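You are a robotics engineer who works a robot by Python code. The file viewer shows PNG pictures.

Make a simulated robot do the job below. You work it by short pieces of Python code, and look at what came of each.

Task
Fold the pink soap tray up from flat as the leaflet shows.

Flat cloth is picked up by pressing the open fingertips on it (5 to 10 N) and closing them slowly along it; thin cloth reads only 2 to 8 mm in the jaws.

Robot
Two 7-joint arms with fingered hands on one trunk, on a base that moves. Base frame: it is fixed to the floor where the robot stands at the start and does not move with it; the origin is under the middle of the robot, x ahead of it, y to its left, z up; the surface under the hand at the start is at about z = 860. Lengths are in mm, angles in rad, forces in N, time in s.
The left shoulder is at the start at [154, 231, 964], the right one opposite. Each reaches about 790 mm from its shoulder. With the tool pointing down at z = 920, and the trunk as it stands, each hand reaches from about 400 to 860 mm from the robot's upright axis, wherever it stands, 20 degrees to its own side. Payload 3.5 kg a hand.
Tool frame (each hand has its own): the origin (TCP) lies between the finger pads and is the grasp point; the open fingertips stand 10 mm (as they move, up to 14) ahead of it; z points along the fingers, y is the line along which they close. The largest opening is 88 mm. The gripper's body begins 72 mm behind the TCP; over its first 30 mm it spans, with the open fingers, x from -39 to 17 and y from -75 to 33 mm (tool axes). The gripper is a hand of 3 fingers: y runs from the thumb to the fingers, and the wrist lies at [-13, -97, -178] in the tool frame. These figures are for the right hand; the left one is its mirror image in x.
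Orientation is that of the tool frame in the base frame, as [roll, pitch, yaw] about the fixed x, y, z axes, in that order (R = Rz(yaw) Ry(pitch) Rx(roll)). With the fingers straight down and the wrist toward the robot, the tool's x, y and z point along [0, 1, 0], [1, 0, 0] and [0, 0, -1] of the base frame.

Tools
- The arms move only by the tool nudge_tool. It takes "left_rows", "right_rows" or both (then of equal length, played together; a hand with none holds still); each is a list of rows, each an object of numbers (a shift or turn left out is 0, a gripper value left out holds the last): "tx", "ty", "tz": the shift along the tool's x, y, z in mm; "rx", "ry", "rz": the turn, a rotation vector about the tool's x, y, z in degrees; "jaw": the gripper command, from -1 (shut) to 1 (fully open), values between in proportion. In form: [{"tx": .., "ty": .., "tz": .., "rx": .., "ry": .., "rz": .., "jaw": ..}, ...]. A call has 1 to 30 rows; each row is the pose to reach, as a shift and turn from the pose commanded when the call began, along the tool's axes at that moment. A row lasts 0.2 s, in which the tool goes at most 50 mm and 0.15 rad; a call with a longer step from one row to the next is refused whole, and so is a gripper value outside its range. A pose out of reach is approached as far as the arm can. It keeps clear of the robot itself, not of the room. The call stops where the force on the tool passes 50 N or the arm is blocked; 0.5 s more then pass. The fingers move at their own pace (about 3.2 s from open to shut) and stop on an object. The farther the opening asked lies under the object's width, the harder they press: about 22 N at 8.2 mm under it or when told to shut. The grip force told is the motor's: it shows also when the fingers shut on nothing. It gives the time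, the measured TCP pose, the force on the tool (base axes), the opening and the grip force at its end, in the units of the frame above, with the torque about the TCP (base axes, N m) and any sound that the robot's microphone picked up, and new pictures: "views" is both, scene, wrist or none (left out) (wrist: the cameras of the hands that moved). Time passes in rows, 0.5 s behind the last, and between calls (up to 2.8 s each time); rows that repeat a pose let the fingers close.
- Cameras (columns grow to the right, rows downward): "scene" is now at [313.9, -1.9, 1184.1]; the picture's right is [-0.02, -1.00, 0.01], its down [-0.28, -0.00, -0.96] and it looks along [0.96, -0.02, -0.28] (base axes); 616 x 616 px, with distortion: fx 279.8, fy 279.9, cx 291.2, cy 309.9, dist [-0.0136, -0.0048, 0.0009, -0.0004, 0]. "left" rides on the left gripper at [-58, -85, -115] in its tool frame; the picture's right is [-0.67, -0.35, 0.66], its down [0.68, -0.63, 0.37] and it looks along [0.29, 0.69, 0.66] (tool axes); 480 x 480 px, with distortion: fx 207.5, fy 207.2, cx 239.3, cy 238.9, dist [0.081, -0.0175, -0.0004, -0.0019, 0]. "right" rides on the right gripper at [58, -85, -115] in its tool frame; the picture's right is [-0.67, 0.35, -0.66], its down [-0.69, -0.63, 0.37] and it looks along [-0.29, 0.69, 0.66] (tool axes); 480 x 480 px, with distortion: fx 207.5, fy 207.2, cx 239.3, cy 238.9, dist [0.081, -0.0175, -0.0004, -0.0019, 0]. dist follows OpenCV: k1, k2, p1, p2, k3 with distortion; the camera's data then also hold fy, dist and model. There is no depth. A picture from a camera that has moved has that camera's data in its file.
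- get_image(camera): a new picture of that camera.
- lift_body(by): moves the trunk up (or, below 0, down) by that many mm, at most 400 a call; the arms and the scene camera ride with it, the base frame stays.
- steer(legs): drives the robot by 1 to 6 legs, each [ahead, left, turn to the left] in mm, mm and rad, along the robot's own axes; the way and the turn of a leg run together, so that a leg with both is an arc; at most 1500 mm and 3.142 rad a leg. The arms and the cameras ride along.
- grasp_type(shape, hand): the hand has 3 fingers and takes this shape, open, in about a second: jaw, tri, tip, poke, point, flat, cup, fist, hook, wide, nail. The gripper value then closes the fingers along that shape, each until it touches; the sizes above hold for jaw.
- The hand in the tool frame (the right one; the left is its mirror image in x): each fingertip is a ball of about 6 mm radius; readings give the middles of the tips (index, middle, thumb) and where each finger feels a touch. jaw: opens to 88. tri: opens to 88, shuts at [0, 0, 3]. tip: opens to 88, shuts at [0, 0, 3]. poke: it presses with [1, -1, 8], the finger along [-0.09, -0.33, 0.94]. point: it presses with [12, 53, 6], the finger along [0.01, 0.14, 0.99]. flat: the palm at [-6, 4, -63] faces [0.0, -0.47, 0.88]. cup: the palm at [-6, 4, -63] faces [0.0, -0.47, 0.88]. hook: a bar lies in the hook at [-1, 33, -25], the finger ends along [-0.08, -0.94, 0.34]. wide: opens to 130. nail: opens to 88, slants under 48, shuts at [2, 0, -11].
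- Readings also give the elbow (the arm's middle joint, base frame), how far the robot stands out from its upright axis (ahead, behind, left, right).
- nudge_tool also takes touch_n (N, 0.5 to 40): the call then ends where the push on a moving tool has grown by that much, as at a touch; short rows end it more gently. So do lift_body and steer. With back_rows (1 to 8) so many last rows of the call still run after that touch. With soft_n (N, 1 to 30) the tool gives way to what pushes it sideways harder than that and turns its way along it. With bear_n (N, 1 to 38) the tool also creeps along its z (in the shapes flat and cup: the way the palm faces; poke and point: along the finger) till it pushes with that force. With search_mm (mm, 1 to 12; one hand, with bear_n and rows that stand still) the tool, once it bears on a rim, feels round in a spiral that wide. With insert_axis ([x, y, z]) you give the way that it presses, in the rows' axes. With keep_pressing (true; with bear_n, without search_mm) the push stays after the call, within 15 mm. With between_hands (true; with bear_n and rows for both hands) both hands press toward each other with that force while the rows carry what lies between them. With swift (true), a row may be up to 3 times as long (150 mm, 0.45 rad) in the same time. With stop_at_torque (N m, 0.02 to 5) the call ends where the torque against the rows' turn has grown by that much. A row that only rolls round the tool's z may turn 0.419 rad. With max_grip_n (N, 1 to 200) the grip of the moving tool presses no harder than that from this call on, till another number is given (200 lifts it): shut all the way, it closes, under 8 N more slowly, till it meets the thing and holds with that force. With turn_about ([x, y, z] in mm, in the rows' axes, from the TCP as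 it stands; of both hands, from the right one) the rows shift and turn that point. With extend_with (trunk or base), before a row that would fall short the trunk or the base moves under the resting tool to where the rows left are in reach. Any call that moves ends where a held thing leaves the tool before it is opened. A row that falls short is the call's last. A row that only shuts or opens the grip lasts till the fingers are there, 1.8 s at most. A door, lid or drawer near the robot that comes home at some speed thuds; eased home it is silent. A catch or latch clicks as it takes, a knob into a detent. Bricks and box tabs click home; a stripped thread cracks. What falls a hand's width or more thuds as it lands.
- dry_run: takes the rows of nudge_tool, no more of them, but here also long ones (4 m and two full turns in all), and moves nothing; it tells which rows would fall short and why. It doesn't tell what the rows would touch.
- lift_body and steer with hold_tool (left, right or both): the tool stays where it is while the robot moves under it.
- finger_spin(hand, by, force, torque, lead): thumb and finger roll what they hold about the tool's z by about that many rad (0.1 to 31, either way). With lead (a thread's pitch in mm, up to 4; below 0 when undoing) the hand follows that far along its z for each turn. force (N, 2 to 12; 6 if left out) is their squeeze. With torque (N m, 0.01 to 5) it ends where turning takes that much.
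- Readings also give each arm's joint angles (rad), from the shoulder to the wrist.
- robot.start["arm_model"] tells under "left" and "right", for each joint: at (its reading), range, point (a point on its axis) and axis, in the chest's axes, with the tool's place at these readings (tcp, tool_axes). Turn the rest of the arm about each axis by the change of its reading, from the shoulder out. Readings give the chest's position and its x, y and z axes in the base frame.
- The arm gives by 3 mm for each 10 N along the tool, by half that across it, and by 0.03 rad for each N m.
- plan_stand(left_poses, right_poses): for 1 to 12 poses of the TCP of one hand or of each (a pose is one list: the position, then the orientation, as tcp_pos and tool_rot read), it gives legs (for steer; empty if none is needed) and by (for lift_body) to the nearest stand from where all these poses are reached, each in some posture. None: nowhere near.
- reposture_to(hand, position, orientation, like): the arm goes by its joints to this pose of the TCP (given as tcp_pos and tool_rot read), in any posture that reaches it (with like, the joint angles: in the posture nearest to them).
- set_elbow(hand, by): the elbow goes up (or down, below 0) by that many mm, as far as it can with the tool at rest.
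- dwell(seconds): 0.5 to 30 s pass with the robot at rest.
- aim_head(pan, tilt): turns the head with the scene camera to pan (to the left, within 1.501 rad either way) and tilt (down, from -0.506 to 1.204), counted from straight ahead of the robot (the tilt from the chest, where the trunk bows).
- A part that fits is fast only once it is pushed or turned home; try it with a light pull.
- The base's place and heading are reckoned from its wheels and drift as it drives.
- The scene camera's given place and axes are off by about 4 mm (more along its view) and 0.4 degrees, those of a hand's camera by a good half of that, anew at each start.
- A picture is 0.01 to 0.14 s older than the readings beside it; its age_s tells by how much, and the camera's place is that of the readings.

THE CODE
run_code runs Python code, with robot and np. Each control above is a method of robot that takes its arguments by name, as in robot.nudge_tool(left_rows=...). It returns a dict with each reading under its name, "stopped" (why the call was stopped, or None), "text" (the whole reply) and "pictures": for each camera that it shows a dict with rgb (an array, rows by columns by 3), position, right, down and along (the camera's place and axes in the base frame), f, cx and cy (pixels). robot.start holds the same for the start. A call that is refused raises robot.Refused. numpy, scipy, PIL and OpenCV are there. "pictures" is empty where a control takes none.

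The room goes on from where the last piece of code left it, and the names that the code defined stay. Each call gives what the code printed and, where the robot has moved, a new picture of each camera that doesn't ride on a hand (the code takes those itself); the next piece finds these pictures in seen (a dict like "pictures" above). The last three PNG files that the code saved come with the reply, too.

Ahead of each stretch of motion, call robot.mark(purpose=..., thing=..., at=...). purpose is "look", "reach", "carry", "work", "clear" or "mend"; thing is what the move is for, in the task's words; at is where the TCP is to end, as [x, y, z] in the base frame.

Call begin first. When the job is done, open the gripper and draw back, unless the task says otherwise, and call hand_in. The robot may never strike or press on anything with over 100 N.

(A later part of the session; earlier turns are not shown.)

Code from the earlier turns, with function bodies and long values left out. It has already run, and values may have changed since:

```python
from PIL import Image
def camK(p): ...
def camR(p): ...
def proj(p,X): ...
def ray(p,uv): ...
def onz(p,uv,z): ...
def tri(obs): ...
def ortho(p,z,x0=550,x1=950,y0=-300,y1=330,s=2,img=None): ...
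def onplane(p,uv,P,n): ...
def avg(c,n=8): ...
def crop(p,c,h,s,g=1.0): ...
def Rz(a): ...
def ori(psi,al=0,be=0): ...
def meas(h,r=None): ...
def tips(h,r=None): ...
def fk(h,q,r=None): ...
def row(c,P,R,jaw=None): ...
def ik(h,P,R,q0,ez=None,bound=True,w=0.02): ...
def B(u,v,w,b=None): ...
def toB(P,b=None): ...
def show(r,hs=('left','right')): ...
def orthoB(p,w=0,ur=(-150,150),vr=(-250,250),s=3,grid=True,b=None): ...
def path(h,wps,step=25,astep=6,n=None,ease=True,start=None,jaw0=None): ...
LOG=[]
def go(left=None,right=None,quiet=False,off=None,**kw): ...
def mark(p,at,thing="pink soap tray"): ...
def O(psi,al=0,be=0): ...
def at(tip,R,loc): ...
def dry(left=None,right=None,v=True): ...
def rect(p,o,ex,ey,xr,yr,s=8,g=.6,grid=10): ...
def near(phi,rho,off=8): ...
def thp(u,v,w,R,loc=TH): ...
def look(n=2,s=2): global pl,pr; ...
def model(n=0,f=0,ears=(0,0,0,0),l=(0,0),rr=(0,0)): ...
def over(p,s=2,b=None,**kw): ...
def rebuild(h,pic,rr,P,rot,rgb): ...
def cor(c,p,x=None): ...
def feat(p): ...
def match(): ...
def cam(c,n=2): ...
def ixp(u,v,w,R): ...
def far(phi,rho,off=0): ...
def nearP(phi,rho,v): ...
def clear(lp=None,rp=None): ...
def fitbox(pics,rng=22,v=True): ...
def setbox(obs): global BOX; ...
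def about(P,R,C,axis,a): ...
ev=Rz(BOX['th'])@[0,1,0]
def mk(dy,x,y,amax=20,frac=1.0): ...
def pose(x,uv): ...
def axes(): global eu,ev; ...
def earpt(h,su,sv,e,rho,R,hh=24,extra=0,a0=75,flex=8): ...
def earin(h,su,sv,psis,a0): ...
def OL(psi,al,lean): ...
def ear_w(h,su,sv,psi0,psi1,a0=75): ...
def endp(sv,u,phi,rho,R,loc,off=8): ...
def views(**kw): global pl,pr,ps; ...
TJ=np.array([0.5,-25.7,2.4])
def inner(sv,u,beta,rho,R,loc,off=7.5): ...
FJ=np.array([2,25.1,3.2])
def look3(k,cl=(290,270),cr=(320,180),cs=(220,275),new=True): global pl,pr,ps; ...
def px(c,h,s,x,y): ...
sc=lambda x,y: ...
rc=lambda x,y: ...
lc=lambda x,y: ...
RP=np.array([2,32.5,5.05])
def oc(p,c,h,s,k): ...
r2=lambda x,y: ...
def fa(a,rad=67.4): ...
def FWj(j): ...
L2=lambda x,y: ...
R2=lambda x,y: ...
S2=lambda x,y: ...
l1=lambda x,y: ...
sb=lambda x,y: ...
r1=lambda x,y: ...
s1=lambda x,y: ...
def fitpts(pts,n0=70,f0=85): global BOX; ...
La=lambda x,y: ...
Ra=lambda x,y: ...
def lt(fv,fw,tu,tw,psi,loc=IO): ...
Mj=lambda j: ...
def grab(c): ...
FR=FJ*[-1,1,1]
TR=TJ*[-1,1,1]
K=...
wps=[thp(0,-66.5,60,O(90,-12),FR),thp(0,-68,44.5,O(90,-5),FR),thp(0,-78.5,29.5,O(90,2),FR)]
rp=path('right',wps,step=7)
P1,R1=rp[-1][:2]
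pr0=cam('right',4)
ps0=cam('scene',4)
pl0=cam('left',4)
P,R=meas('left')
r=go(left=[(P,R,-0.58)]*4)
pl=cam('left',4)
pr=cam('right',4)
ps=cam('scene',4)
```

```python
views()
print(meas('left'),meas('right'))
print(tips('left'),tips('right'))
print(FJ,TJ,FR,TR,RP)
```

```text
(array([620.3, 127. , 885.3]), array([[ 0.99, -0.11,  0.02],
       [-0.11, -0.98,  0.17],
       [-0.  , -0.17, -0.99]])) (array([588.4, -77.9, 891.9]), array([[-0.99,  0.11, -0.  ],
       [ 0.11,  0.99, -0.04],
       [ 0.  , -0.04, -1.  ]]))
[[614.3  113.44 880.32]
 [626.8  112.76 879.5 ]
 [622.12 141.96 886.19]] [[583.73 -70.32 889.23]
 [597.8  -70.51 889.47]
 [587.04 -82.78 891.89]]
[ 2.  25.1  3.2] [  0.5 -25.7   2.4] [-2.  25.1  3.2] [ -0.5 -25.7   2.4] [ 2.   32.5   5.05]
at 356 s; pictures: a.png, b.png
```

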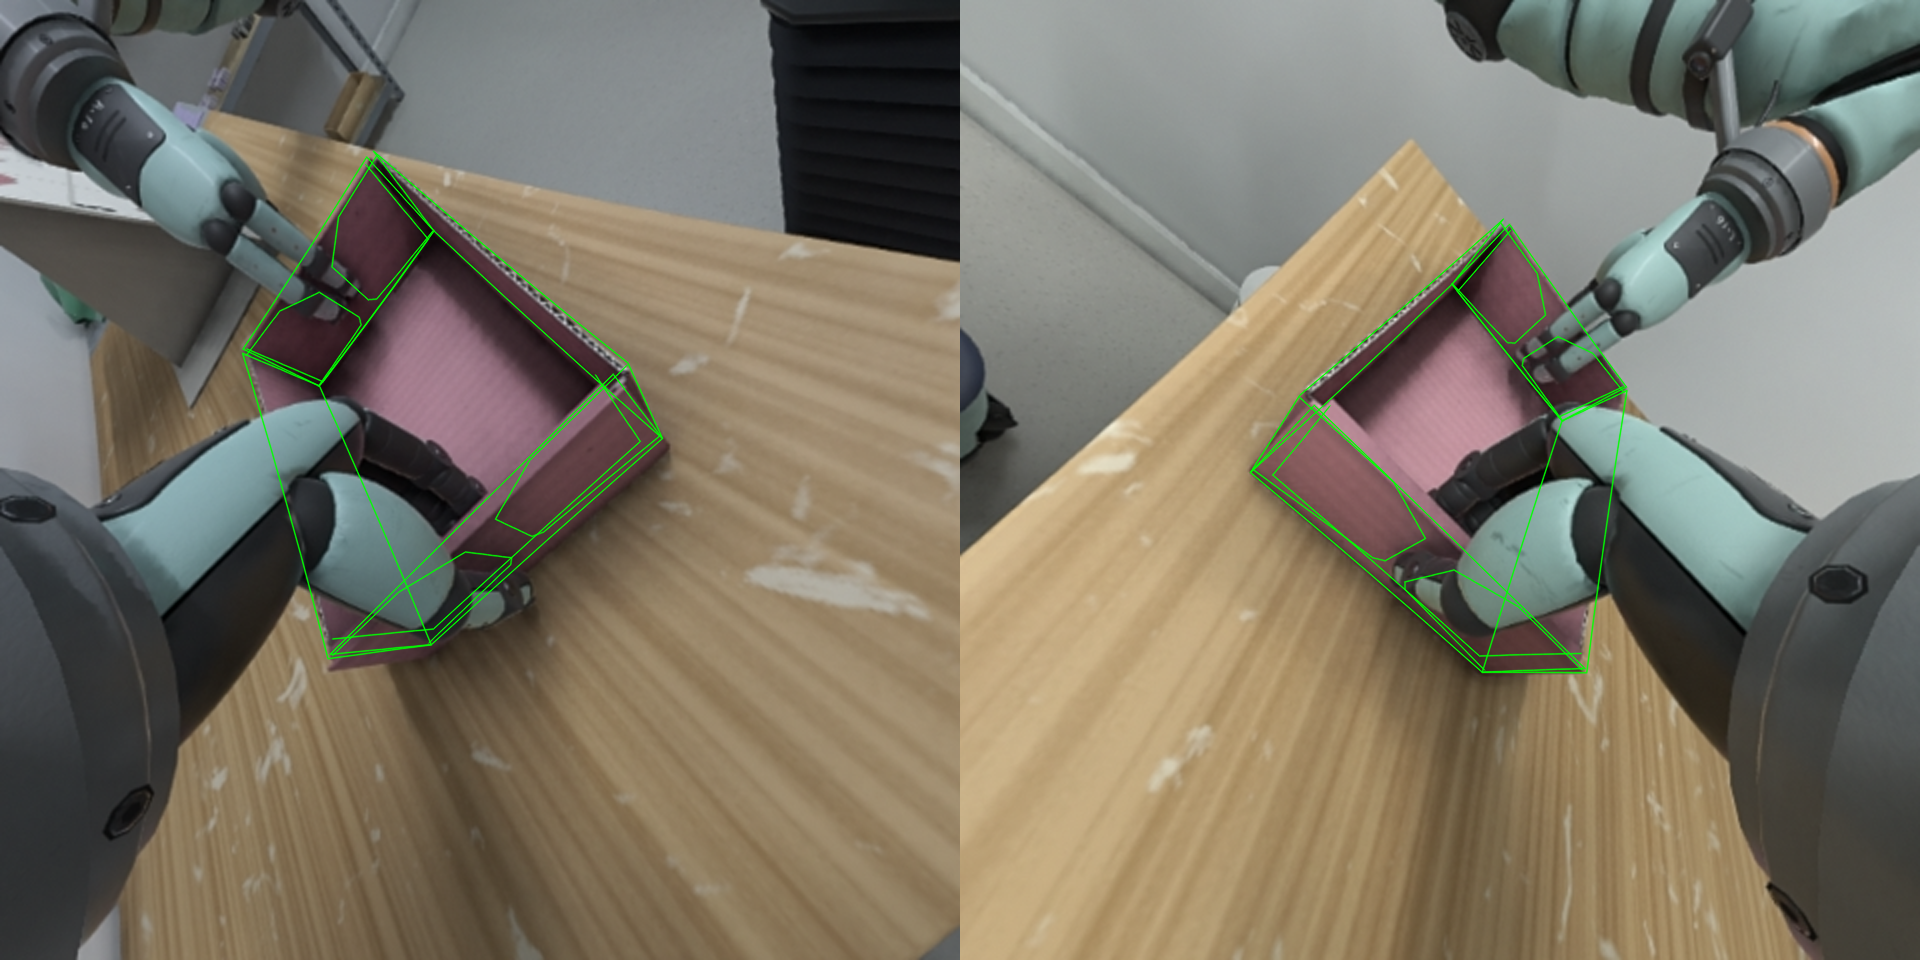

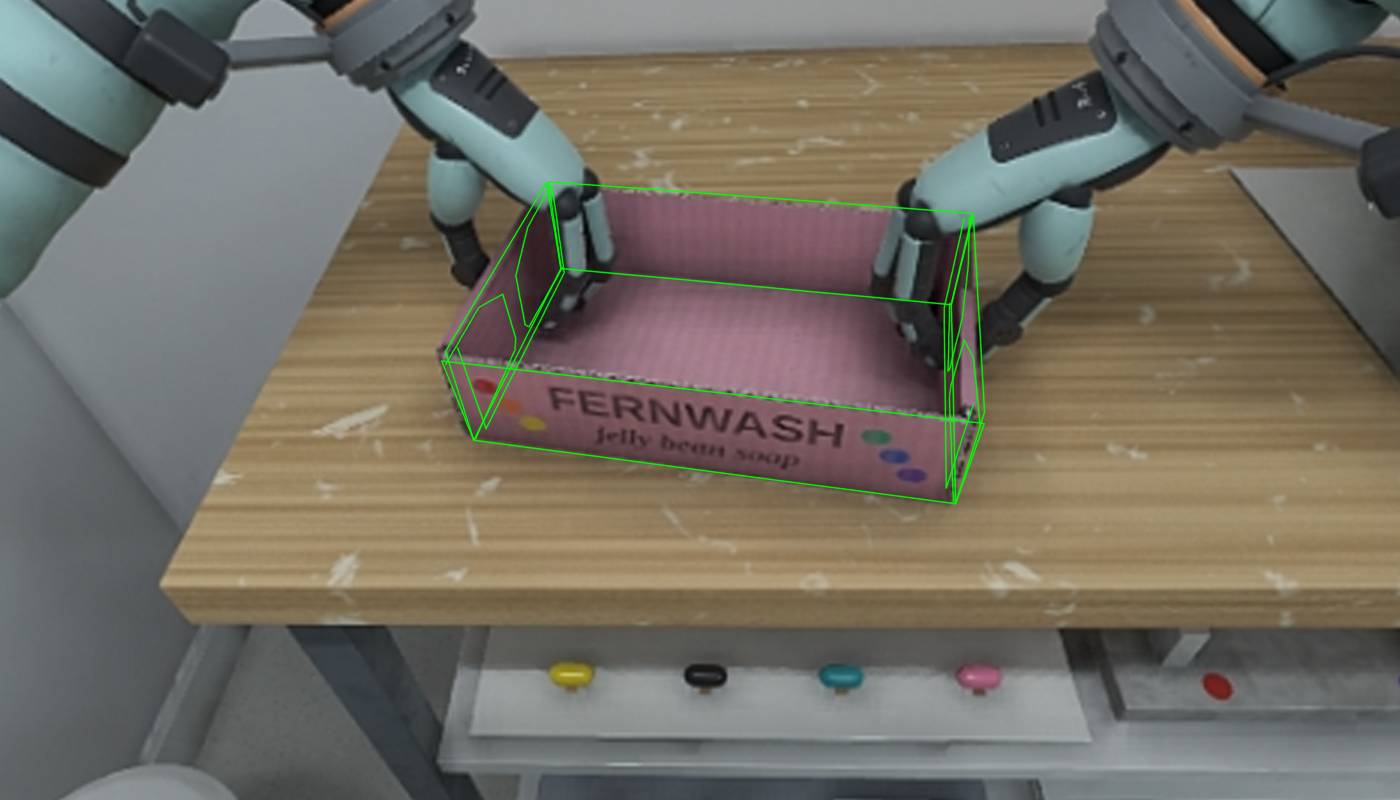

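```python
for i,r in enumerate(LOG):
    t=r['text'].lower()
    if 'click' in t or 'sound' in t or 'heard' in t or 'thud' in t: print(i,r['t'],r['text'][:600])
print(LOG[-1]['text'])
pl=cam('left',6);pr=cam('right',6);ps=cam('scene',6)
cl=proj(pl,B(0,-100,15)[None])[0]; cr=proj(pr,B(0,100,15)[None])[0]
Image.fromarray(np.hstack([crop(pl,cl,65,7,0.5),crop(pr,cr,65,7,0.5)])).save('a.png')
c1=proj(ps,B(0,100,25)[None])[0]; c2=proj(ps,B(0,-100,25)[None])[0]
Image.fromarray(np.hstack([crop(ps,c1,55,8,0.6),crop(ps,c2,55,8,0.6)])).save('b.png')
cl=proj(pl,B(-60,103,45)[None])[0]; cr=proj(pr,B(-60,-103,45)[None])[0]
Image.fromarray(np.hstack([crop(pl,cl,40,11,0.7),crop(pr,cr,40,11,0.7)])).save('c.png')
```

```text
t: 355.5
left_tcp_pos: [620.3, 127.0, 885.3]
left_tool_rot: [-2.97, 0.003, -0.114]
left_force: [-0.1, -0.2, 0.2]
left_mean force: [-0.13, 0.72, 2.88]
left_torque: [-0.04, 0.01, 0.01]
left_grip_width: 17.5
left_grasp_force: 0.1
left_shape: jaw
left_fingertips: [[-4.4, 14.8, 2.5], [8.1, 14.2, 3.4], [0.1, -15.0, 1.7]]
left_joint angles: [1.738, 0.843, -0.649, 1.332, 2.489, -2.196, 0.0]
left_elbow: [436.4, 348.0, 944.6]
right_tcp_pos: [588.4, -77.9, 891.9]
right_tool_rot: [-3.103, 0.0, 3.028]
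right_force: [-0.1, -0.6, 1.3]
right_mean force: [-0.01, -1.15, 0.66]
right_torque: [0.04, -0.04, 0.0]
right_grip_width: 8.4
right_grasp_force: 22.5
right_shape: wide
right_fingertips: [[5.5, 7.1, 2.4], [-8.5, 8.5, 2.1], [0.8, -5.0, 0.2]]
right_touch: [[6.1, 5.1, 1.8], [-8.2, 4.7, 2.3], [0.7, -1.1, 0.4]]
right_joint angles: [1.745, 0.955, -0.768, 1.595, 2.33, -1.737, 0.127]
right_elbow: [420.6, -375.2, 958.2]
left joints allow a turn about the tool's z of: [0.349, -3.142]
trunk travel left (down, up): [-57.0, 398.0]
robot x, y, heading: [1.3, -0.8, -0.002]
stands out: [694.0, 246.0, 426.0, 450.0]
chest position: [98.5, -0.5, 955.1]
chest axes: [[0.9135, 0.0, -0.4067], [0.0, 1.0, 0.0], [0.4067, 0.0, 0.9135]]
head pan, tilt: [0.098, 0.4]
at 356 s; pictures: a.png, b.png, c.png
```

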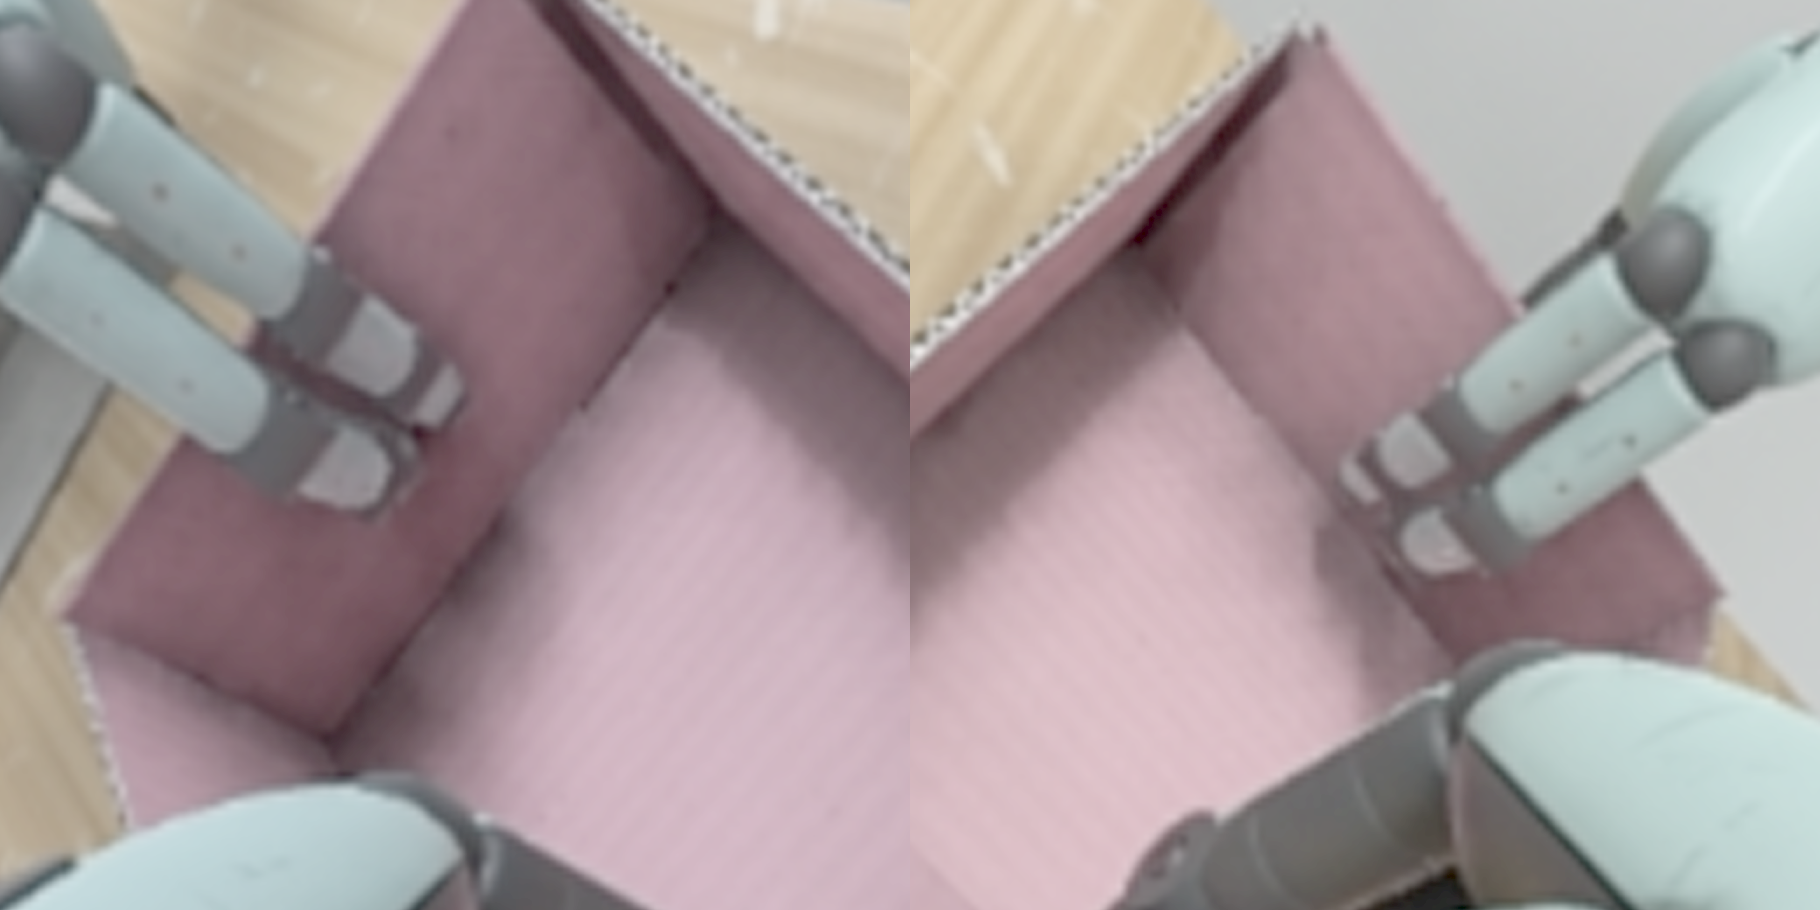

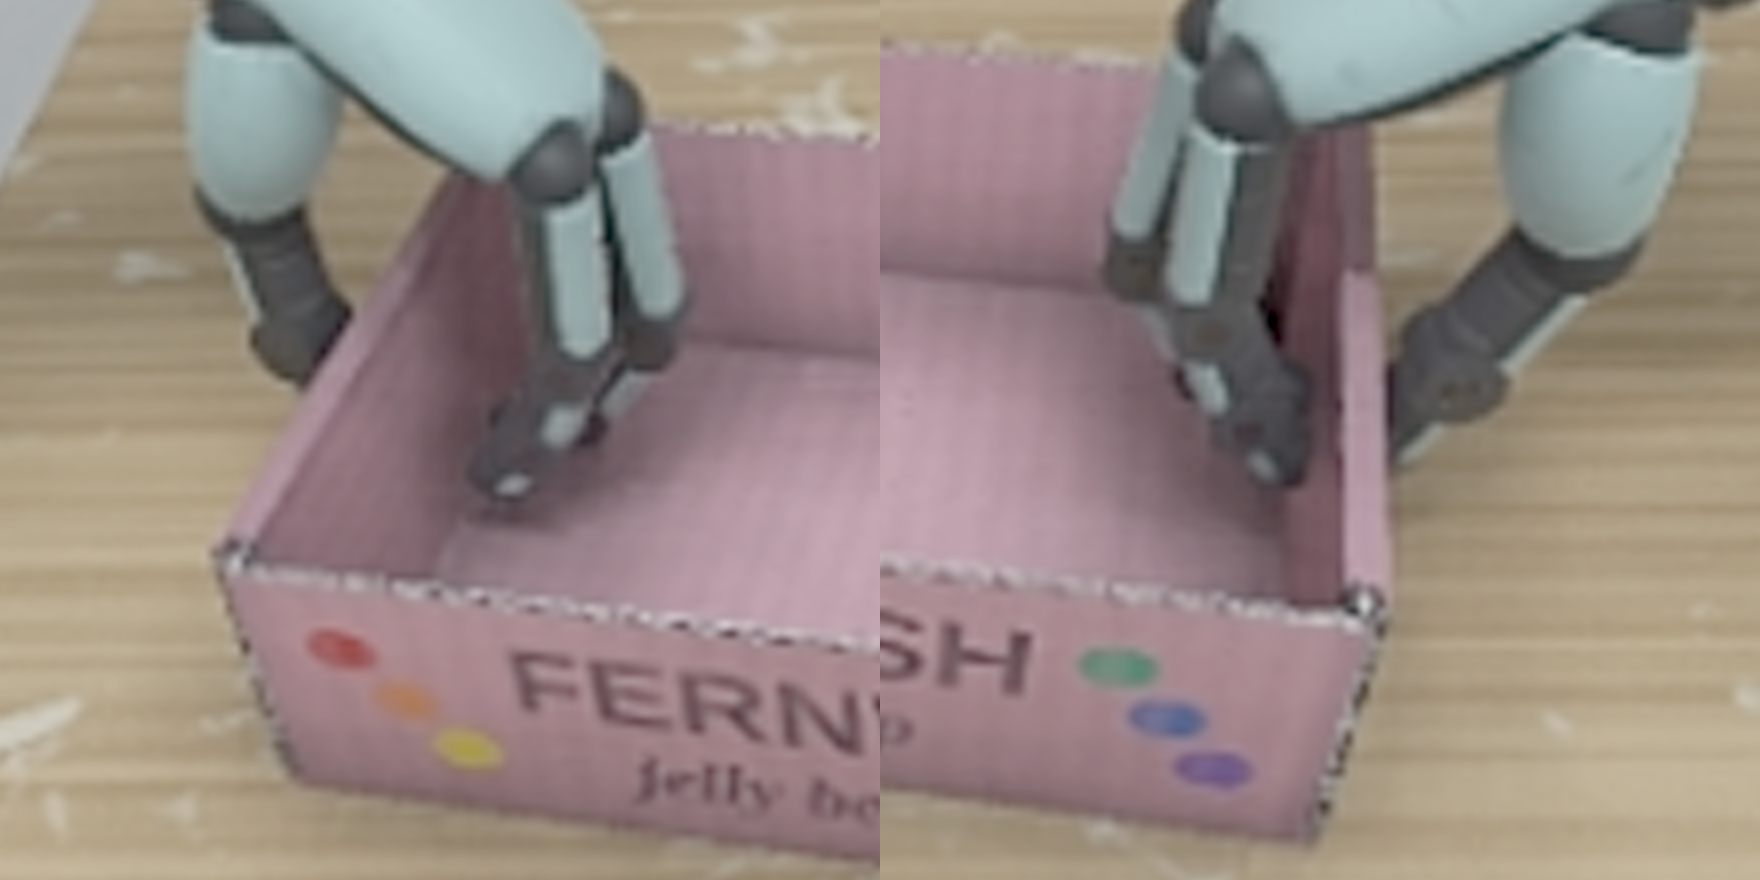

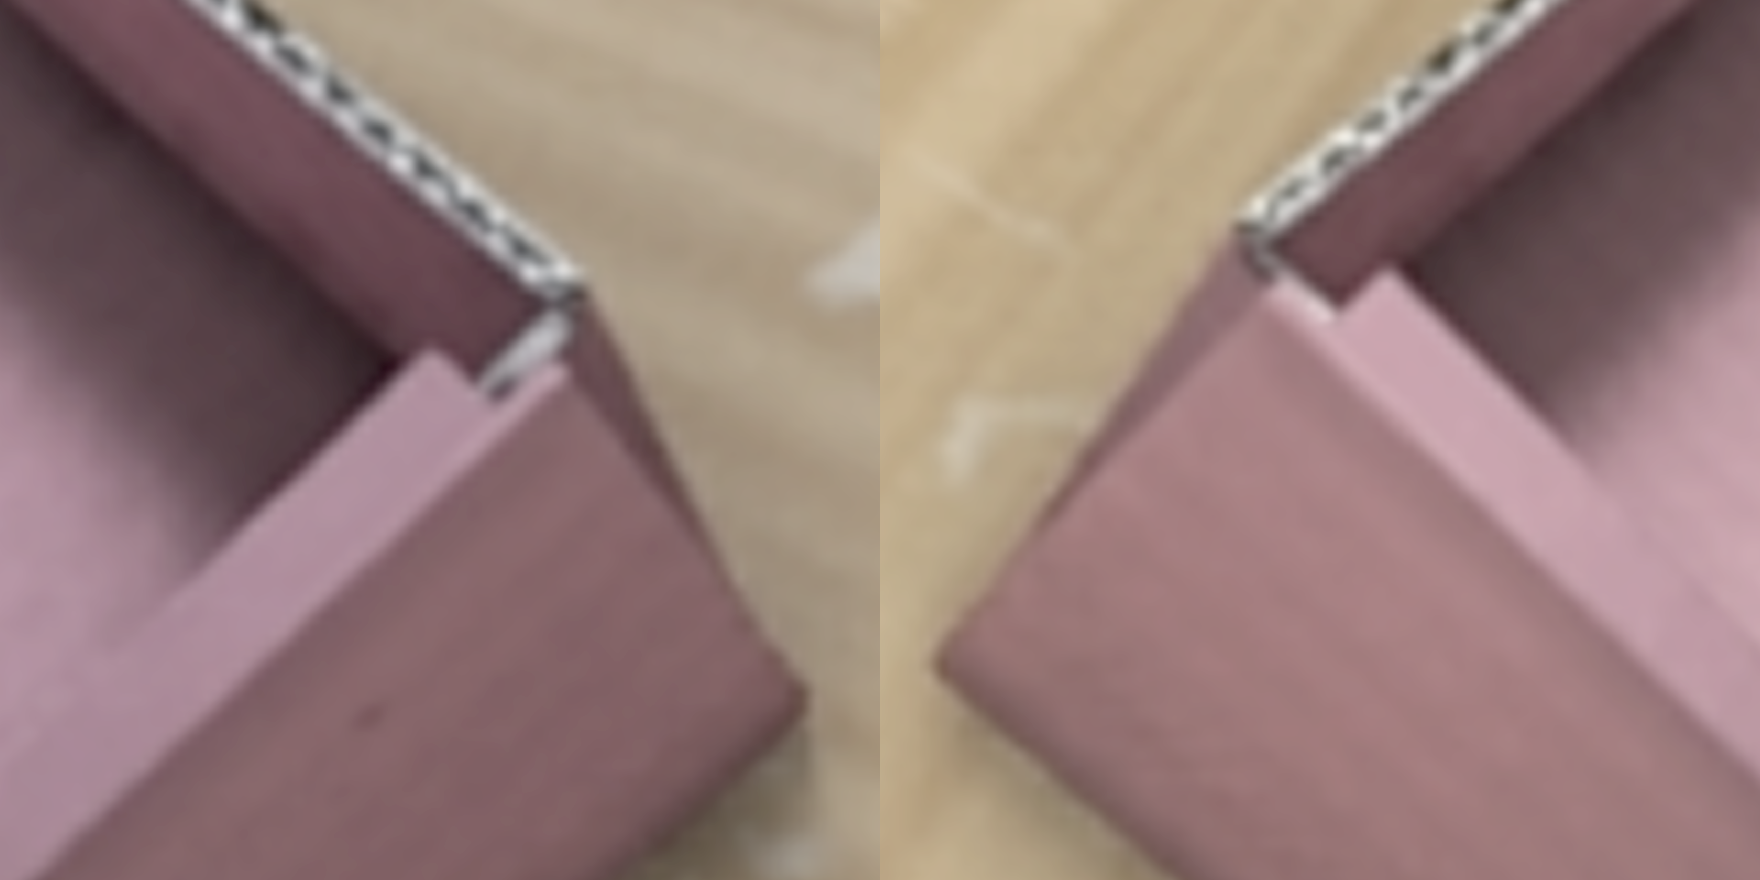

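```python
cR=proj(pr,B(-60,-103,45)[None])[0]; cL=proj(pl,B(0,-100,15)[None])[0]; cS=proj(ps,B(0,-100,25)[None])[0]
pRn=cR+np.array([(1390-880)/11-40,265/11-40]); pSn=cS+np.array([(1342-880)/8-55,590/8-55]); pSf=cS+np.array([(1342-880)/8-55,272/8-55]); pLf=cL+np.array([62/7-65,608/7-65])
a=tri([(pr,pRn),(ps,pSn)]) if True else None
print(a)
b=tri([(pl,pLf),(ps,pSf)]); print(b)
for psi in (-90,-80,-70):
  for al in (0,10,-10):
    R=O(psi,al); print(psi,al,dry(left=[thp(7,85,80,R,FJ),thp(-47,-101,70,R,FJ),thp(-47,-101,52,R,FJ)],v=False),clear([thp(-47,-101,60,R,FJ)]))
```

```text
(array([527.21, -64.97, 912.06]), [0.0, 0.0])
(array([645.62, -86.72, 898.11]), [16.5, 16.5])
-90 0 True [-0.]
-90 10 True [-4.]
-90 -10 True [4.]
-80 0 True [1.]
-80 10 True [-5.]
-80 -10 True [4.]
-70 0 True [2.]
-70 10 True [-6.]
-70 -10 True [3.]
at 356 s; pictures: scene
```

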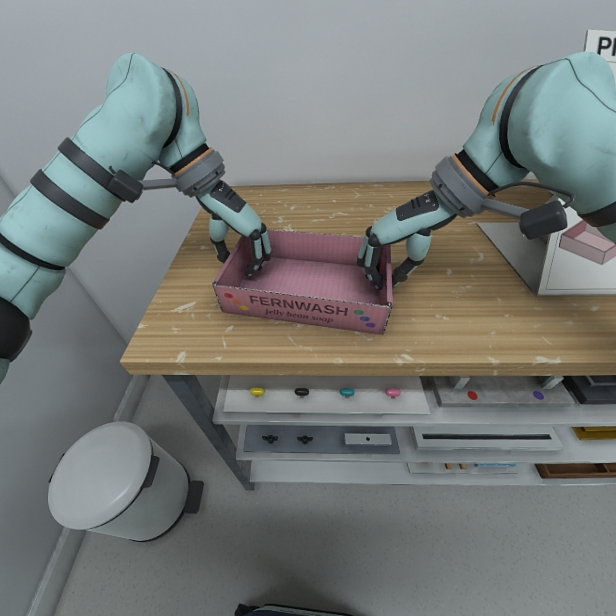

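```python
R=O(-90,-8)
wp=[(B(7,104,52),O(-90,7),-0.4),(B(3,92,76),O(-90,3),-0.25),(*thp(-38,-20,80,O(-90,-4),FJ),-0.12),(*thp(-46,-80,70,R,FJ),-0.12),(*thp(-46,-99.5,65,R,FJ),-0.12)]
lp=path('left',wp,step=22)
print(len(lp),clear(lp)); 
for x in lp: print(toB(x[0]+x[1]@FJ).round(0),toB(x[0]+x[1]@TJ).round(0),round(x[2],2))
if dry(left=lp):
    mark('reach',lp[-1][0],"pink soap tray: top of the right inner wall")
    r=go(left=lp,right=[meas('right')],max_grip_n=6)
    views()
    c=proj(pl,B(-35,-100,35)[None])[0]; c2=proj(pr,B(-46,-100,55)[None])[0]; c3=proj(ps,B(-46,-100,55)[None])[0]
    Image.fromarray(np.hstack([crop(pl,c,65,5,0.5),crop(pr,c2,65,5,0.6),crop(ps,c3,65,5,0.6)])).save('c.png')
```

```text
14 [85. 85. 84. 73. 59. 44. 31. 21. 14.  8.  1. -1.  0.  3.]
[ 9. 80. 28.] [  8. 130.  37.] -0.51
[ 9. 80. 41.] [  8. 130.  49.] -0.43
[ 8. 76. 60.] [  6. 126.  65.] -0.33
[ 4. 64. 72.] [  2. 115.  75.] -0.24
[-4. 49. 75.] [ -6. 100.  77.] -0.22
[-14.  32.  77.] [-15.  83.  78.] -0.19
[-24.  15.  78.] [-25.  66.  78.] -0.17
[-32.  -3.  79.] [-34.  48.  78.] -0.14
[-38. -21.  80.] [-40.  30.  77.] -0.12
[-42. -40.  78.] [-44.  10.  74.] -0.12
[-45. -60.  74.] [-46.  -9.  69.] -0.12
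[-46. -77.  71.] [-47. -26.  65.] -0.12
[-46. -90.  68.] [-48. -39.  61.] -0.12
[ -46. -100.   65.] [-48. -49.  59.] -0.12
every row is in reach
left fingertips at the last pose, as now bent (base frame): [[538.0, -59.0, 922.0], [552.0, -60.0, 922.0], [547.0, -30.0, 919.0]]
t 359.3 stopped: None
left P [543.5 -44.4 923.8] box [-50.1 -74.6  64.3] rot [3.007, -0.005, -0.111] F [0.5, -0.4, 0.0] T [0.01, -0.02, -0.01] w 37.3 g 0.1
   tips [[-4.6, 24.7, 3.5], [9.4, 25.3, 2.6], [0.5, -26.1, 1.6]] box [[-54.7, -99.5, 64.1], [-40.7, -100.0, 65.2], [-49.6, -48.9, 59.2]]
   q [1.747, 0.599, -0.585, 1.557, 2.255, -1.796, 0.171] elbow [448.1, 280.5, 926.1]
right P [588.4 -78.  892.2] box [  -1.7 -103.    32.7] rot [-3.103, 0.0, 3.028] F [0.0, 0.5, 3.3] T [0.04, 0.0, 0.0] w 7.8 g 5.6
   tips [[5.6, 10.0, 2.9], [-9.0, 9.8, 2.1], [0.8, -6.6, 1.7]] box [[-7.3, -93.1, 29.4], [7.3, -93.3, 30.2], [-2.5, -109.6, 31.3]]
   q [1.745, 0.953, -0.768, 1.593, 2.332, -1.738, 0.127] elbow [420.6, -375.2, 958.2]
   right_touch : [[4.2, 6.4, 3.0], [-9.9, 4.8, 2.2], [0.9, -0.5, 1.2]]
   left joints allow a turn about the tool's z of : [0.698, -2.443]
   right joints allow a turn about the tool's z of : [1.92, -0.698]
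at 359 s; pictures: scene, a.png, b.png, c.png
```

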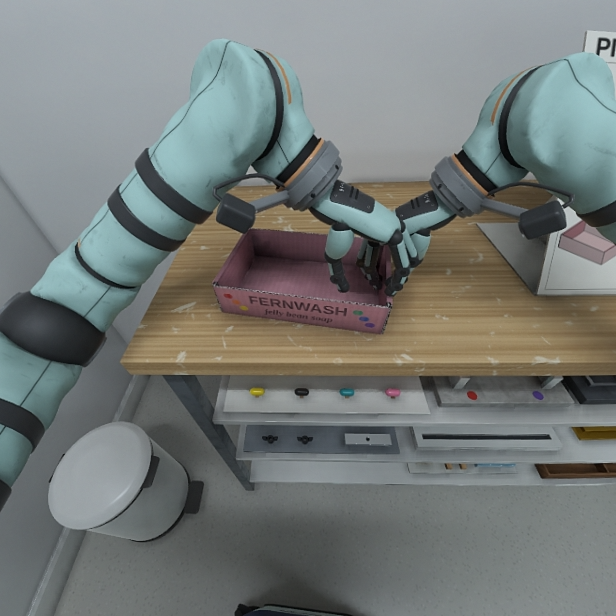

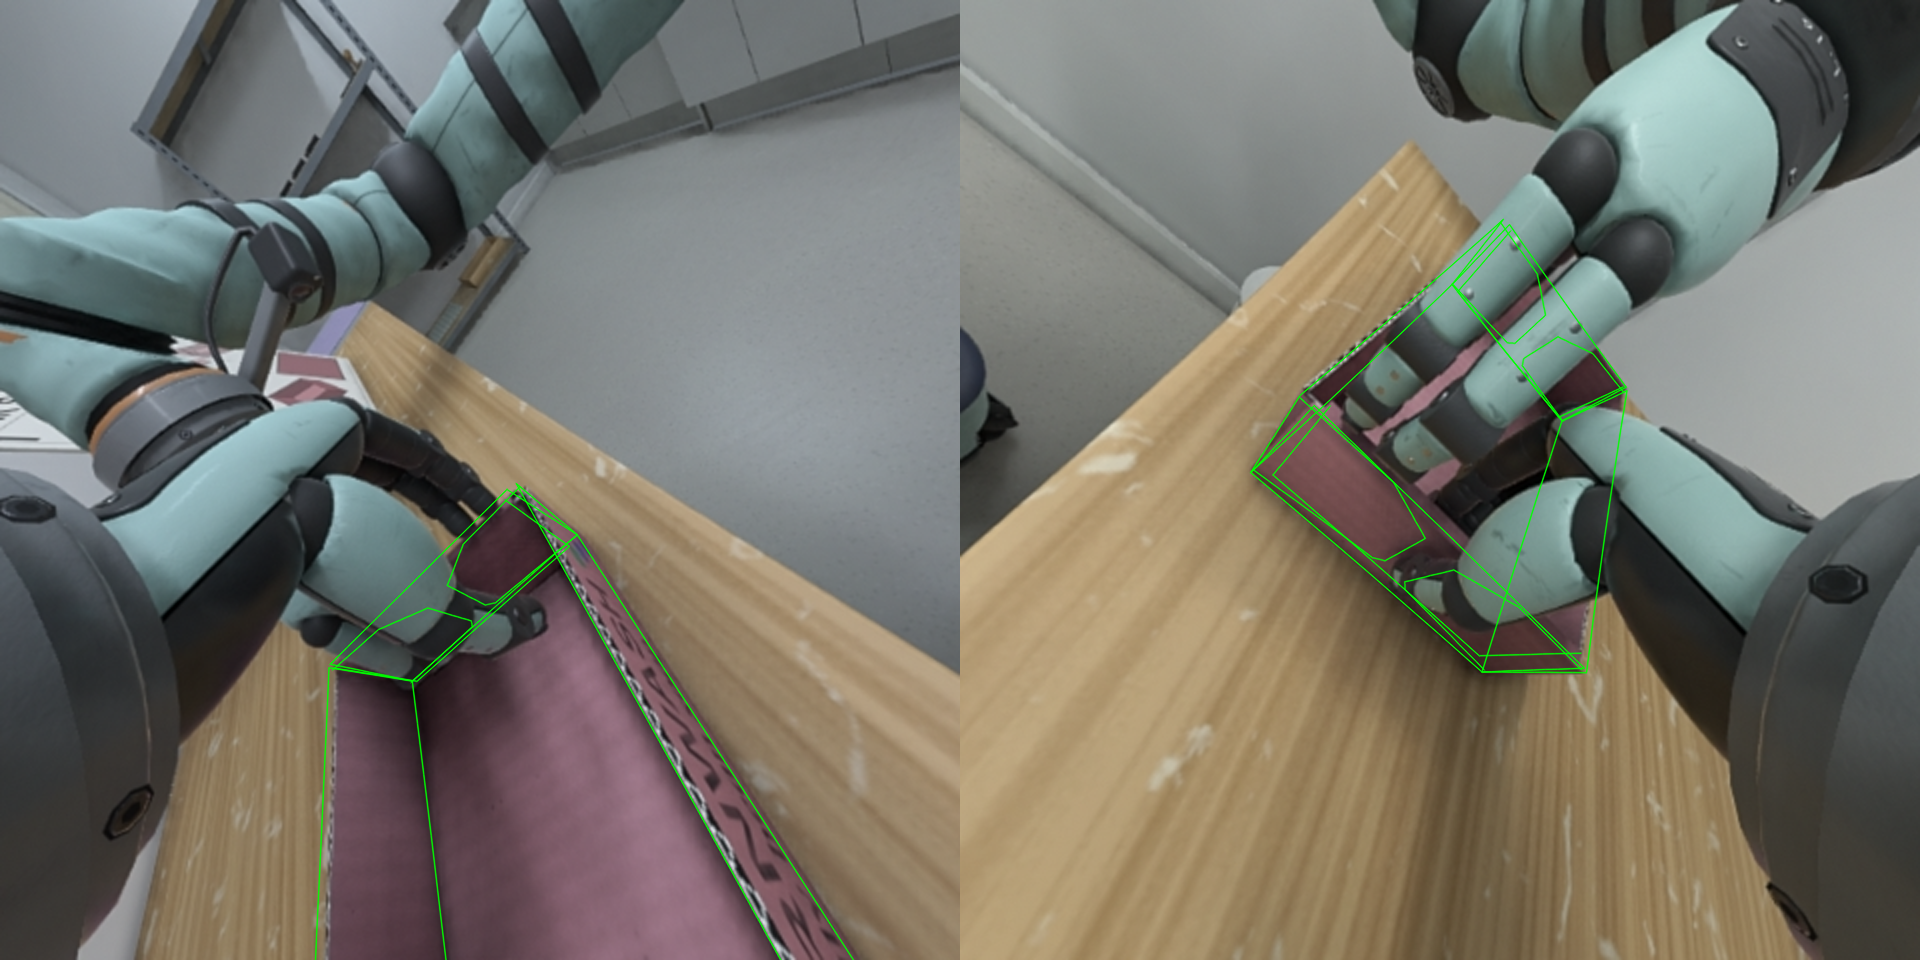

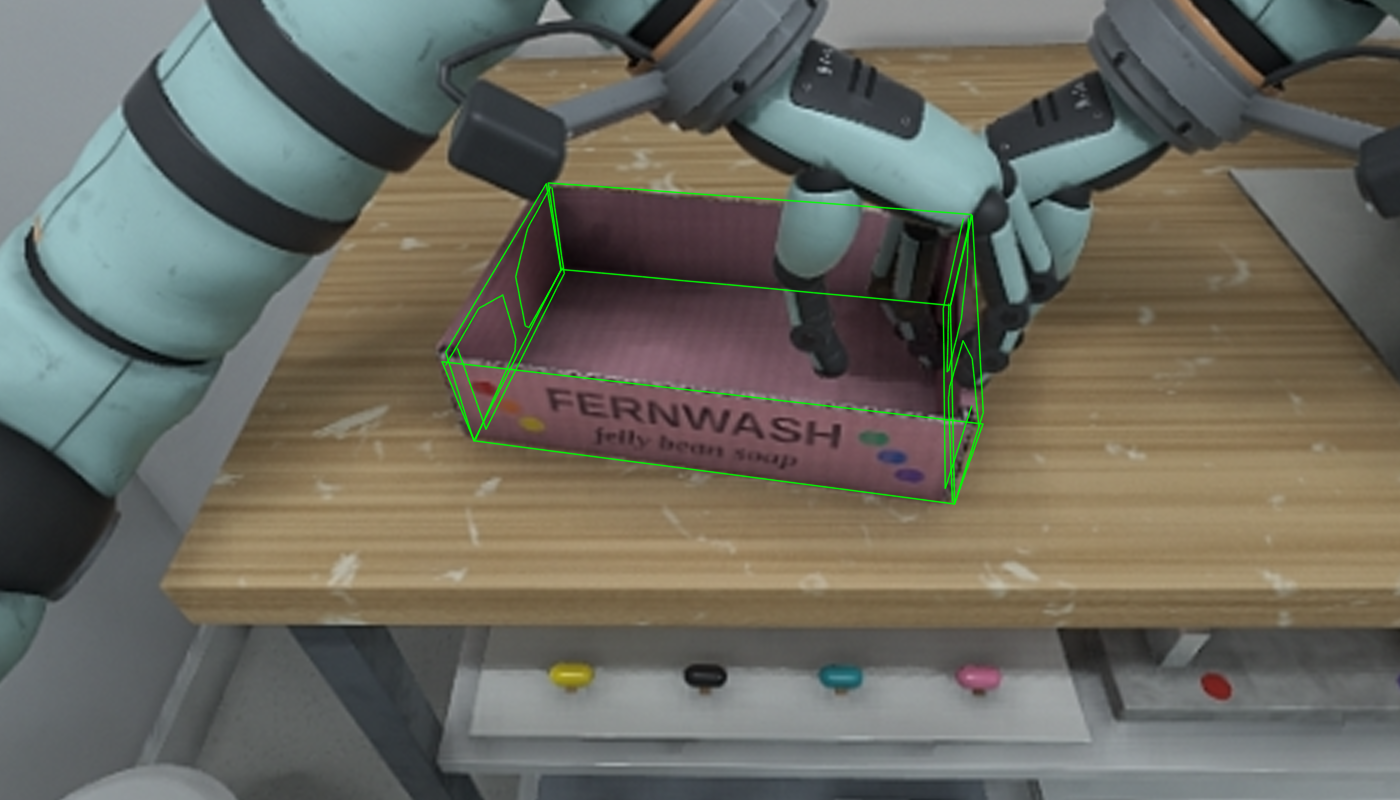

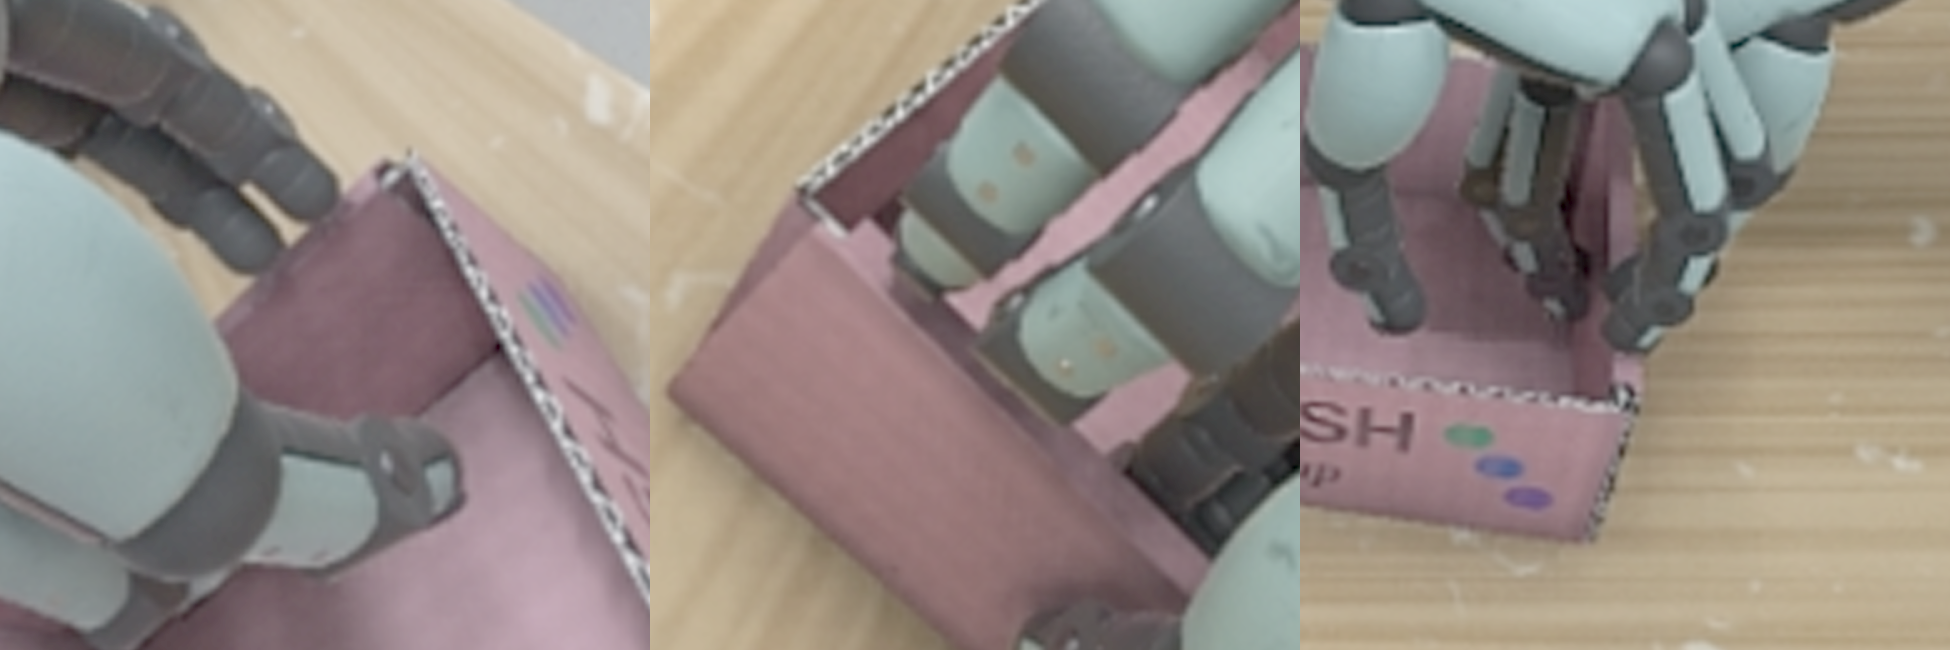

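```python
pre=(pl,pr,ps)
P,R=meas('left')
Pe=P+ev*1.0+np.array([0,0,-5.])
mark('work',Pe,"pink soap tray: press the right tabs into their slots")
r=go(left=[((P+Pe)/2,R)]+[(Pe,R)]*7,bear_n=20,keep_pressing=True,max_grip_n=200)
print(r['text'])
pl=cam('left',3);pr=cam('right',3);ps=cam('scene',3)
def trio(pl,pr,ps):
    c=proj(pl,B(-35,-100,35)[None])[0]; c2=proj(pr,B(-46,-100,55)[None])[0]; c3=proj(ps,B(-46,-100,55)[None])[0]
    return np.hstack([crop(pl,c,65,5,0.5),crop(pr,c2,65,5,0.6),crop(ps,c3,65,5,0.6)])
Image.fromarray(np.vstack([trio(*pre),trio(pl,pr,ps)])).save('c.png')
```

```text
t 361.3 stopped: None
left P [542.1 -44.6 919.3] box [-51.5 -74.9  59.8] rot [2.986, -0.013, -0.113] F [0.4, 0.9, 20.0] T [-0.52, -0.06, 0.01] w 38.3 g 0.1
   tips [[-4.6, 24.7, 3.5], [9.2, 23.5, 3.5], [0.5, -26.1, 1.6]] box [[-56.1, -99.9, 60.1], [-42.3, -98.7, 60.1], [-50.9, -49.4, 54.2]]
   q [1.719, 0.595, -0.572, 1.567, 2.234, -1.772, 0.148] elbow [448.0, 282.2, 919.5]
   left_mean force : [1.1, 0.23, 21.29]
   left_still pressing with : 20
   left_touch : [None, [6.6, 22.8, 9.5], None]
   right_mean force : [0.24, -0.4, 1.68]
   right_touch : [[4.7, 5.5, 3.4], [-8.1, 5.6, 2.4], [0.4, -1.9, 1.4]]
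   left joints allow a turn about the tool's z of : [0.698, -2.443]
   heard : click, click
t: 361.3
left_tcp_pos: [542.1, -44.6, 919.3]
left_tool_rot: [2.986, -0.013, -0.113]
left_force: [0.4, 0.9, 20.0]
left_mean force: [1.1, 0.23, 21.29]
left_still pressing with: 20
left_torque: [-0.52, -0.06, 0.01]
left_grip_width: 38.3
left_grasp_force: 0.1
left_shape: jaw
left_fingertips: [[-4.6, 24.7, 3.5], [9.2, 23.5, 3.5], [0.5, -26.1, 1.6]]
left_touch: [-, [6.6, 22.8, 9.5], -]
left_joint angles: [1.719, 0.595, -0.572, 1.567, 2.234, -1.772, 0.148]
left_elbow: [448.0, 282.2, 919.5]
right_tcp_pos: [586.6, -78.8, 890.9]
right_tool_rot: [-3.101, 0.002, 3.028]
right_force: [0.2, -0.6, 0.3]
right_mean force: [0.24, -0.4, 1.68]
right_torque: [-0.01, 0.03, 0.05]
right_grip_width: 7.9
right_grasp_force: 6.5
right_shape: wide
right_fingertips: [[5.6, 10.0, 2.9], [-9.0, 9.8, 2.1], [1.5, -4.8, 1.1]]
right_touch: [[4.7, 5.5, 3.4], [-8.1, 5.6, 2.4], [0.4, -1.9, 1.4]]
right_joint angles: [1.742, 0.949, -0.77, 1.588, 2.33, -1.738, 0.122]
right_elbow: [423.0, -372.4, 956.8]
left joints allow a turn about the tool's z of: [0.698, -2.443]
trunk travel left (down, up): [-57.0, 398.0]
robot x, y, heading: [1.3, -0.8, -0.002]
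stands out: [643.0, 246.0, 356.0, 449.0]
chest position: [93.7, 0.9, 956.6]
chest axes: [[0.9149, 0.0, -0.4036], [0.0, 1.0, 0.0], [0.4036, 0.0, 0.9149]]
head pan, tilt: [0.098, 0.4]
heard: click, click
at 361 s; pictures: scene, c.png
```

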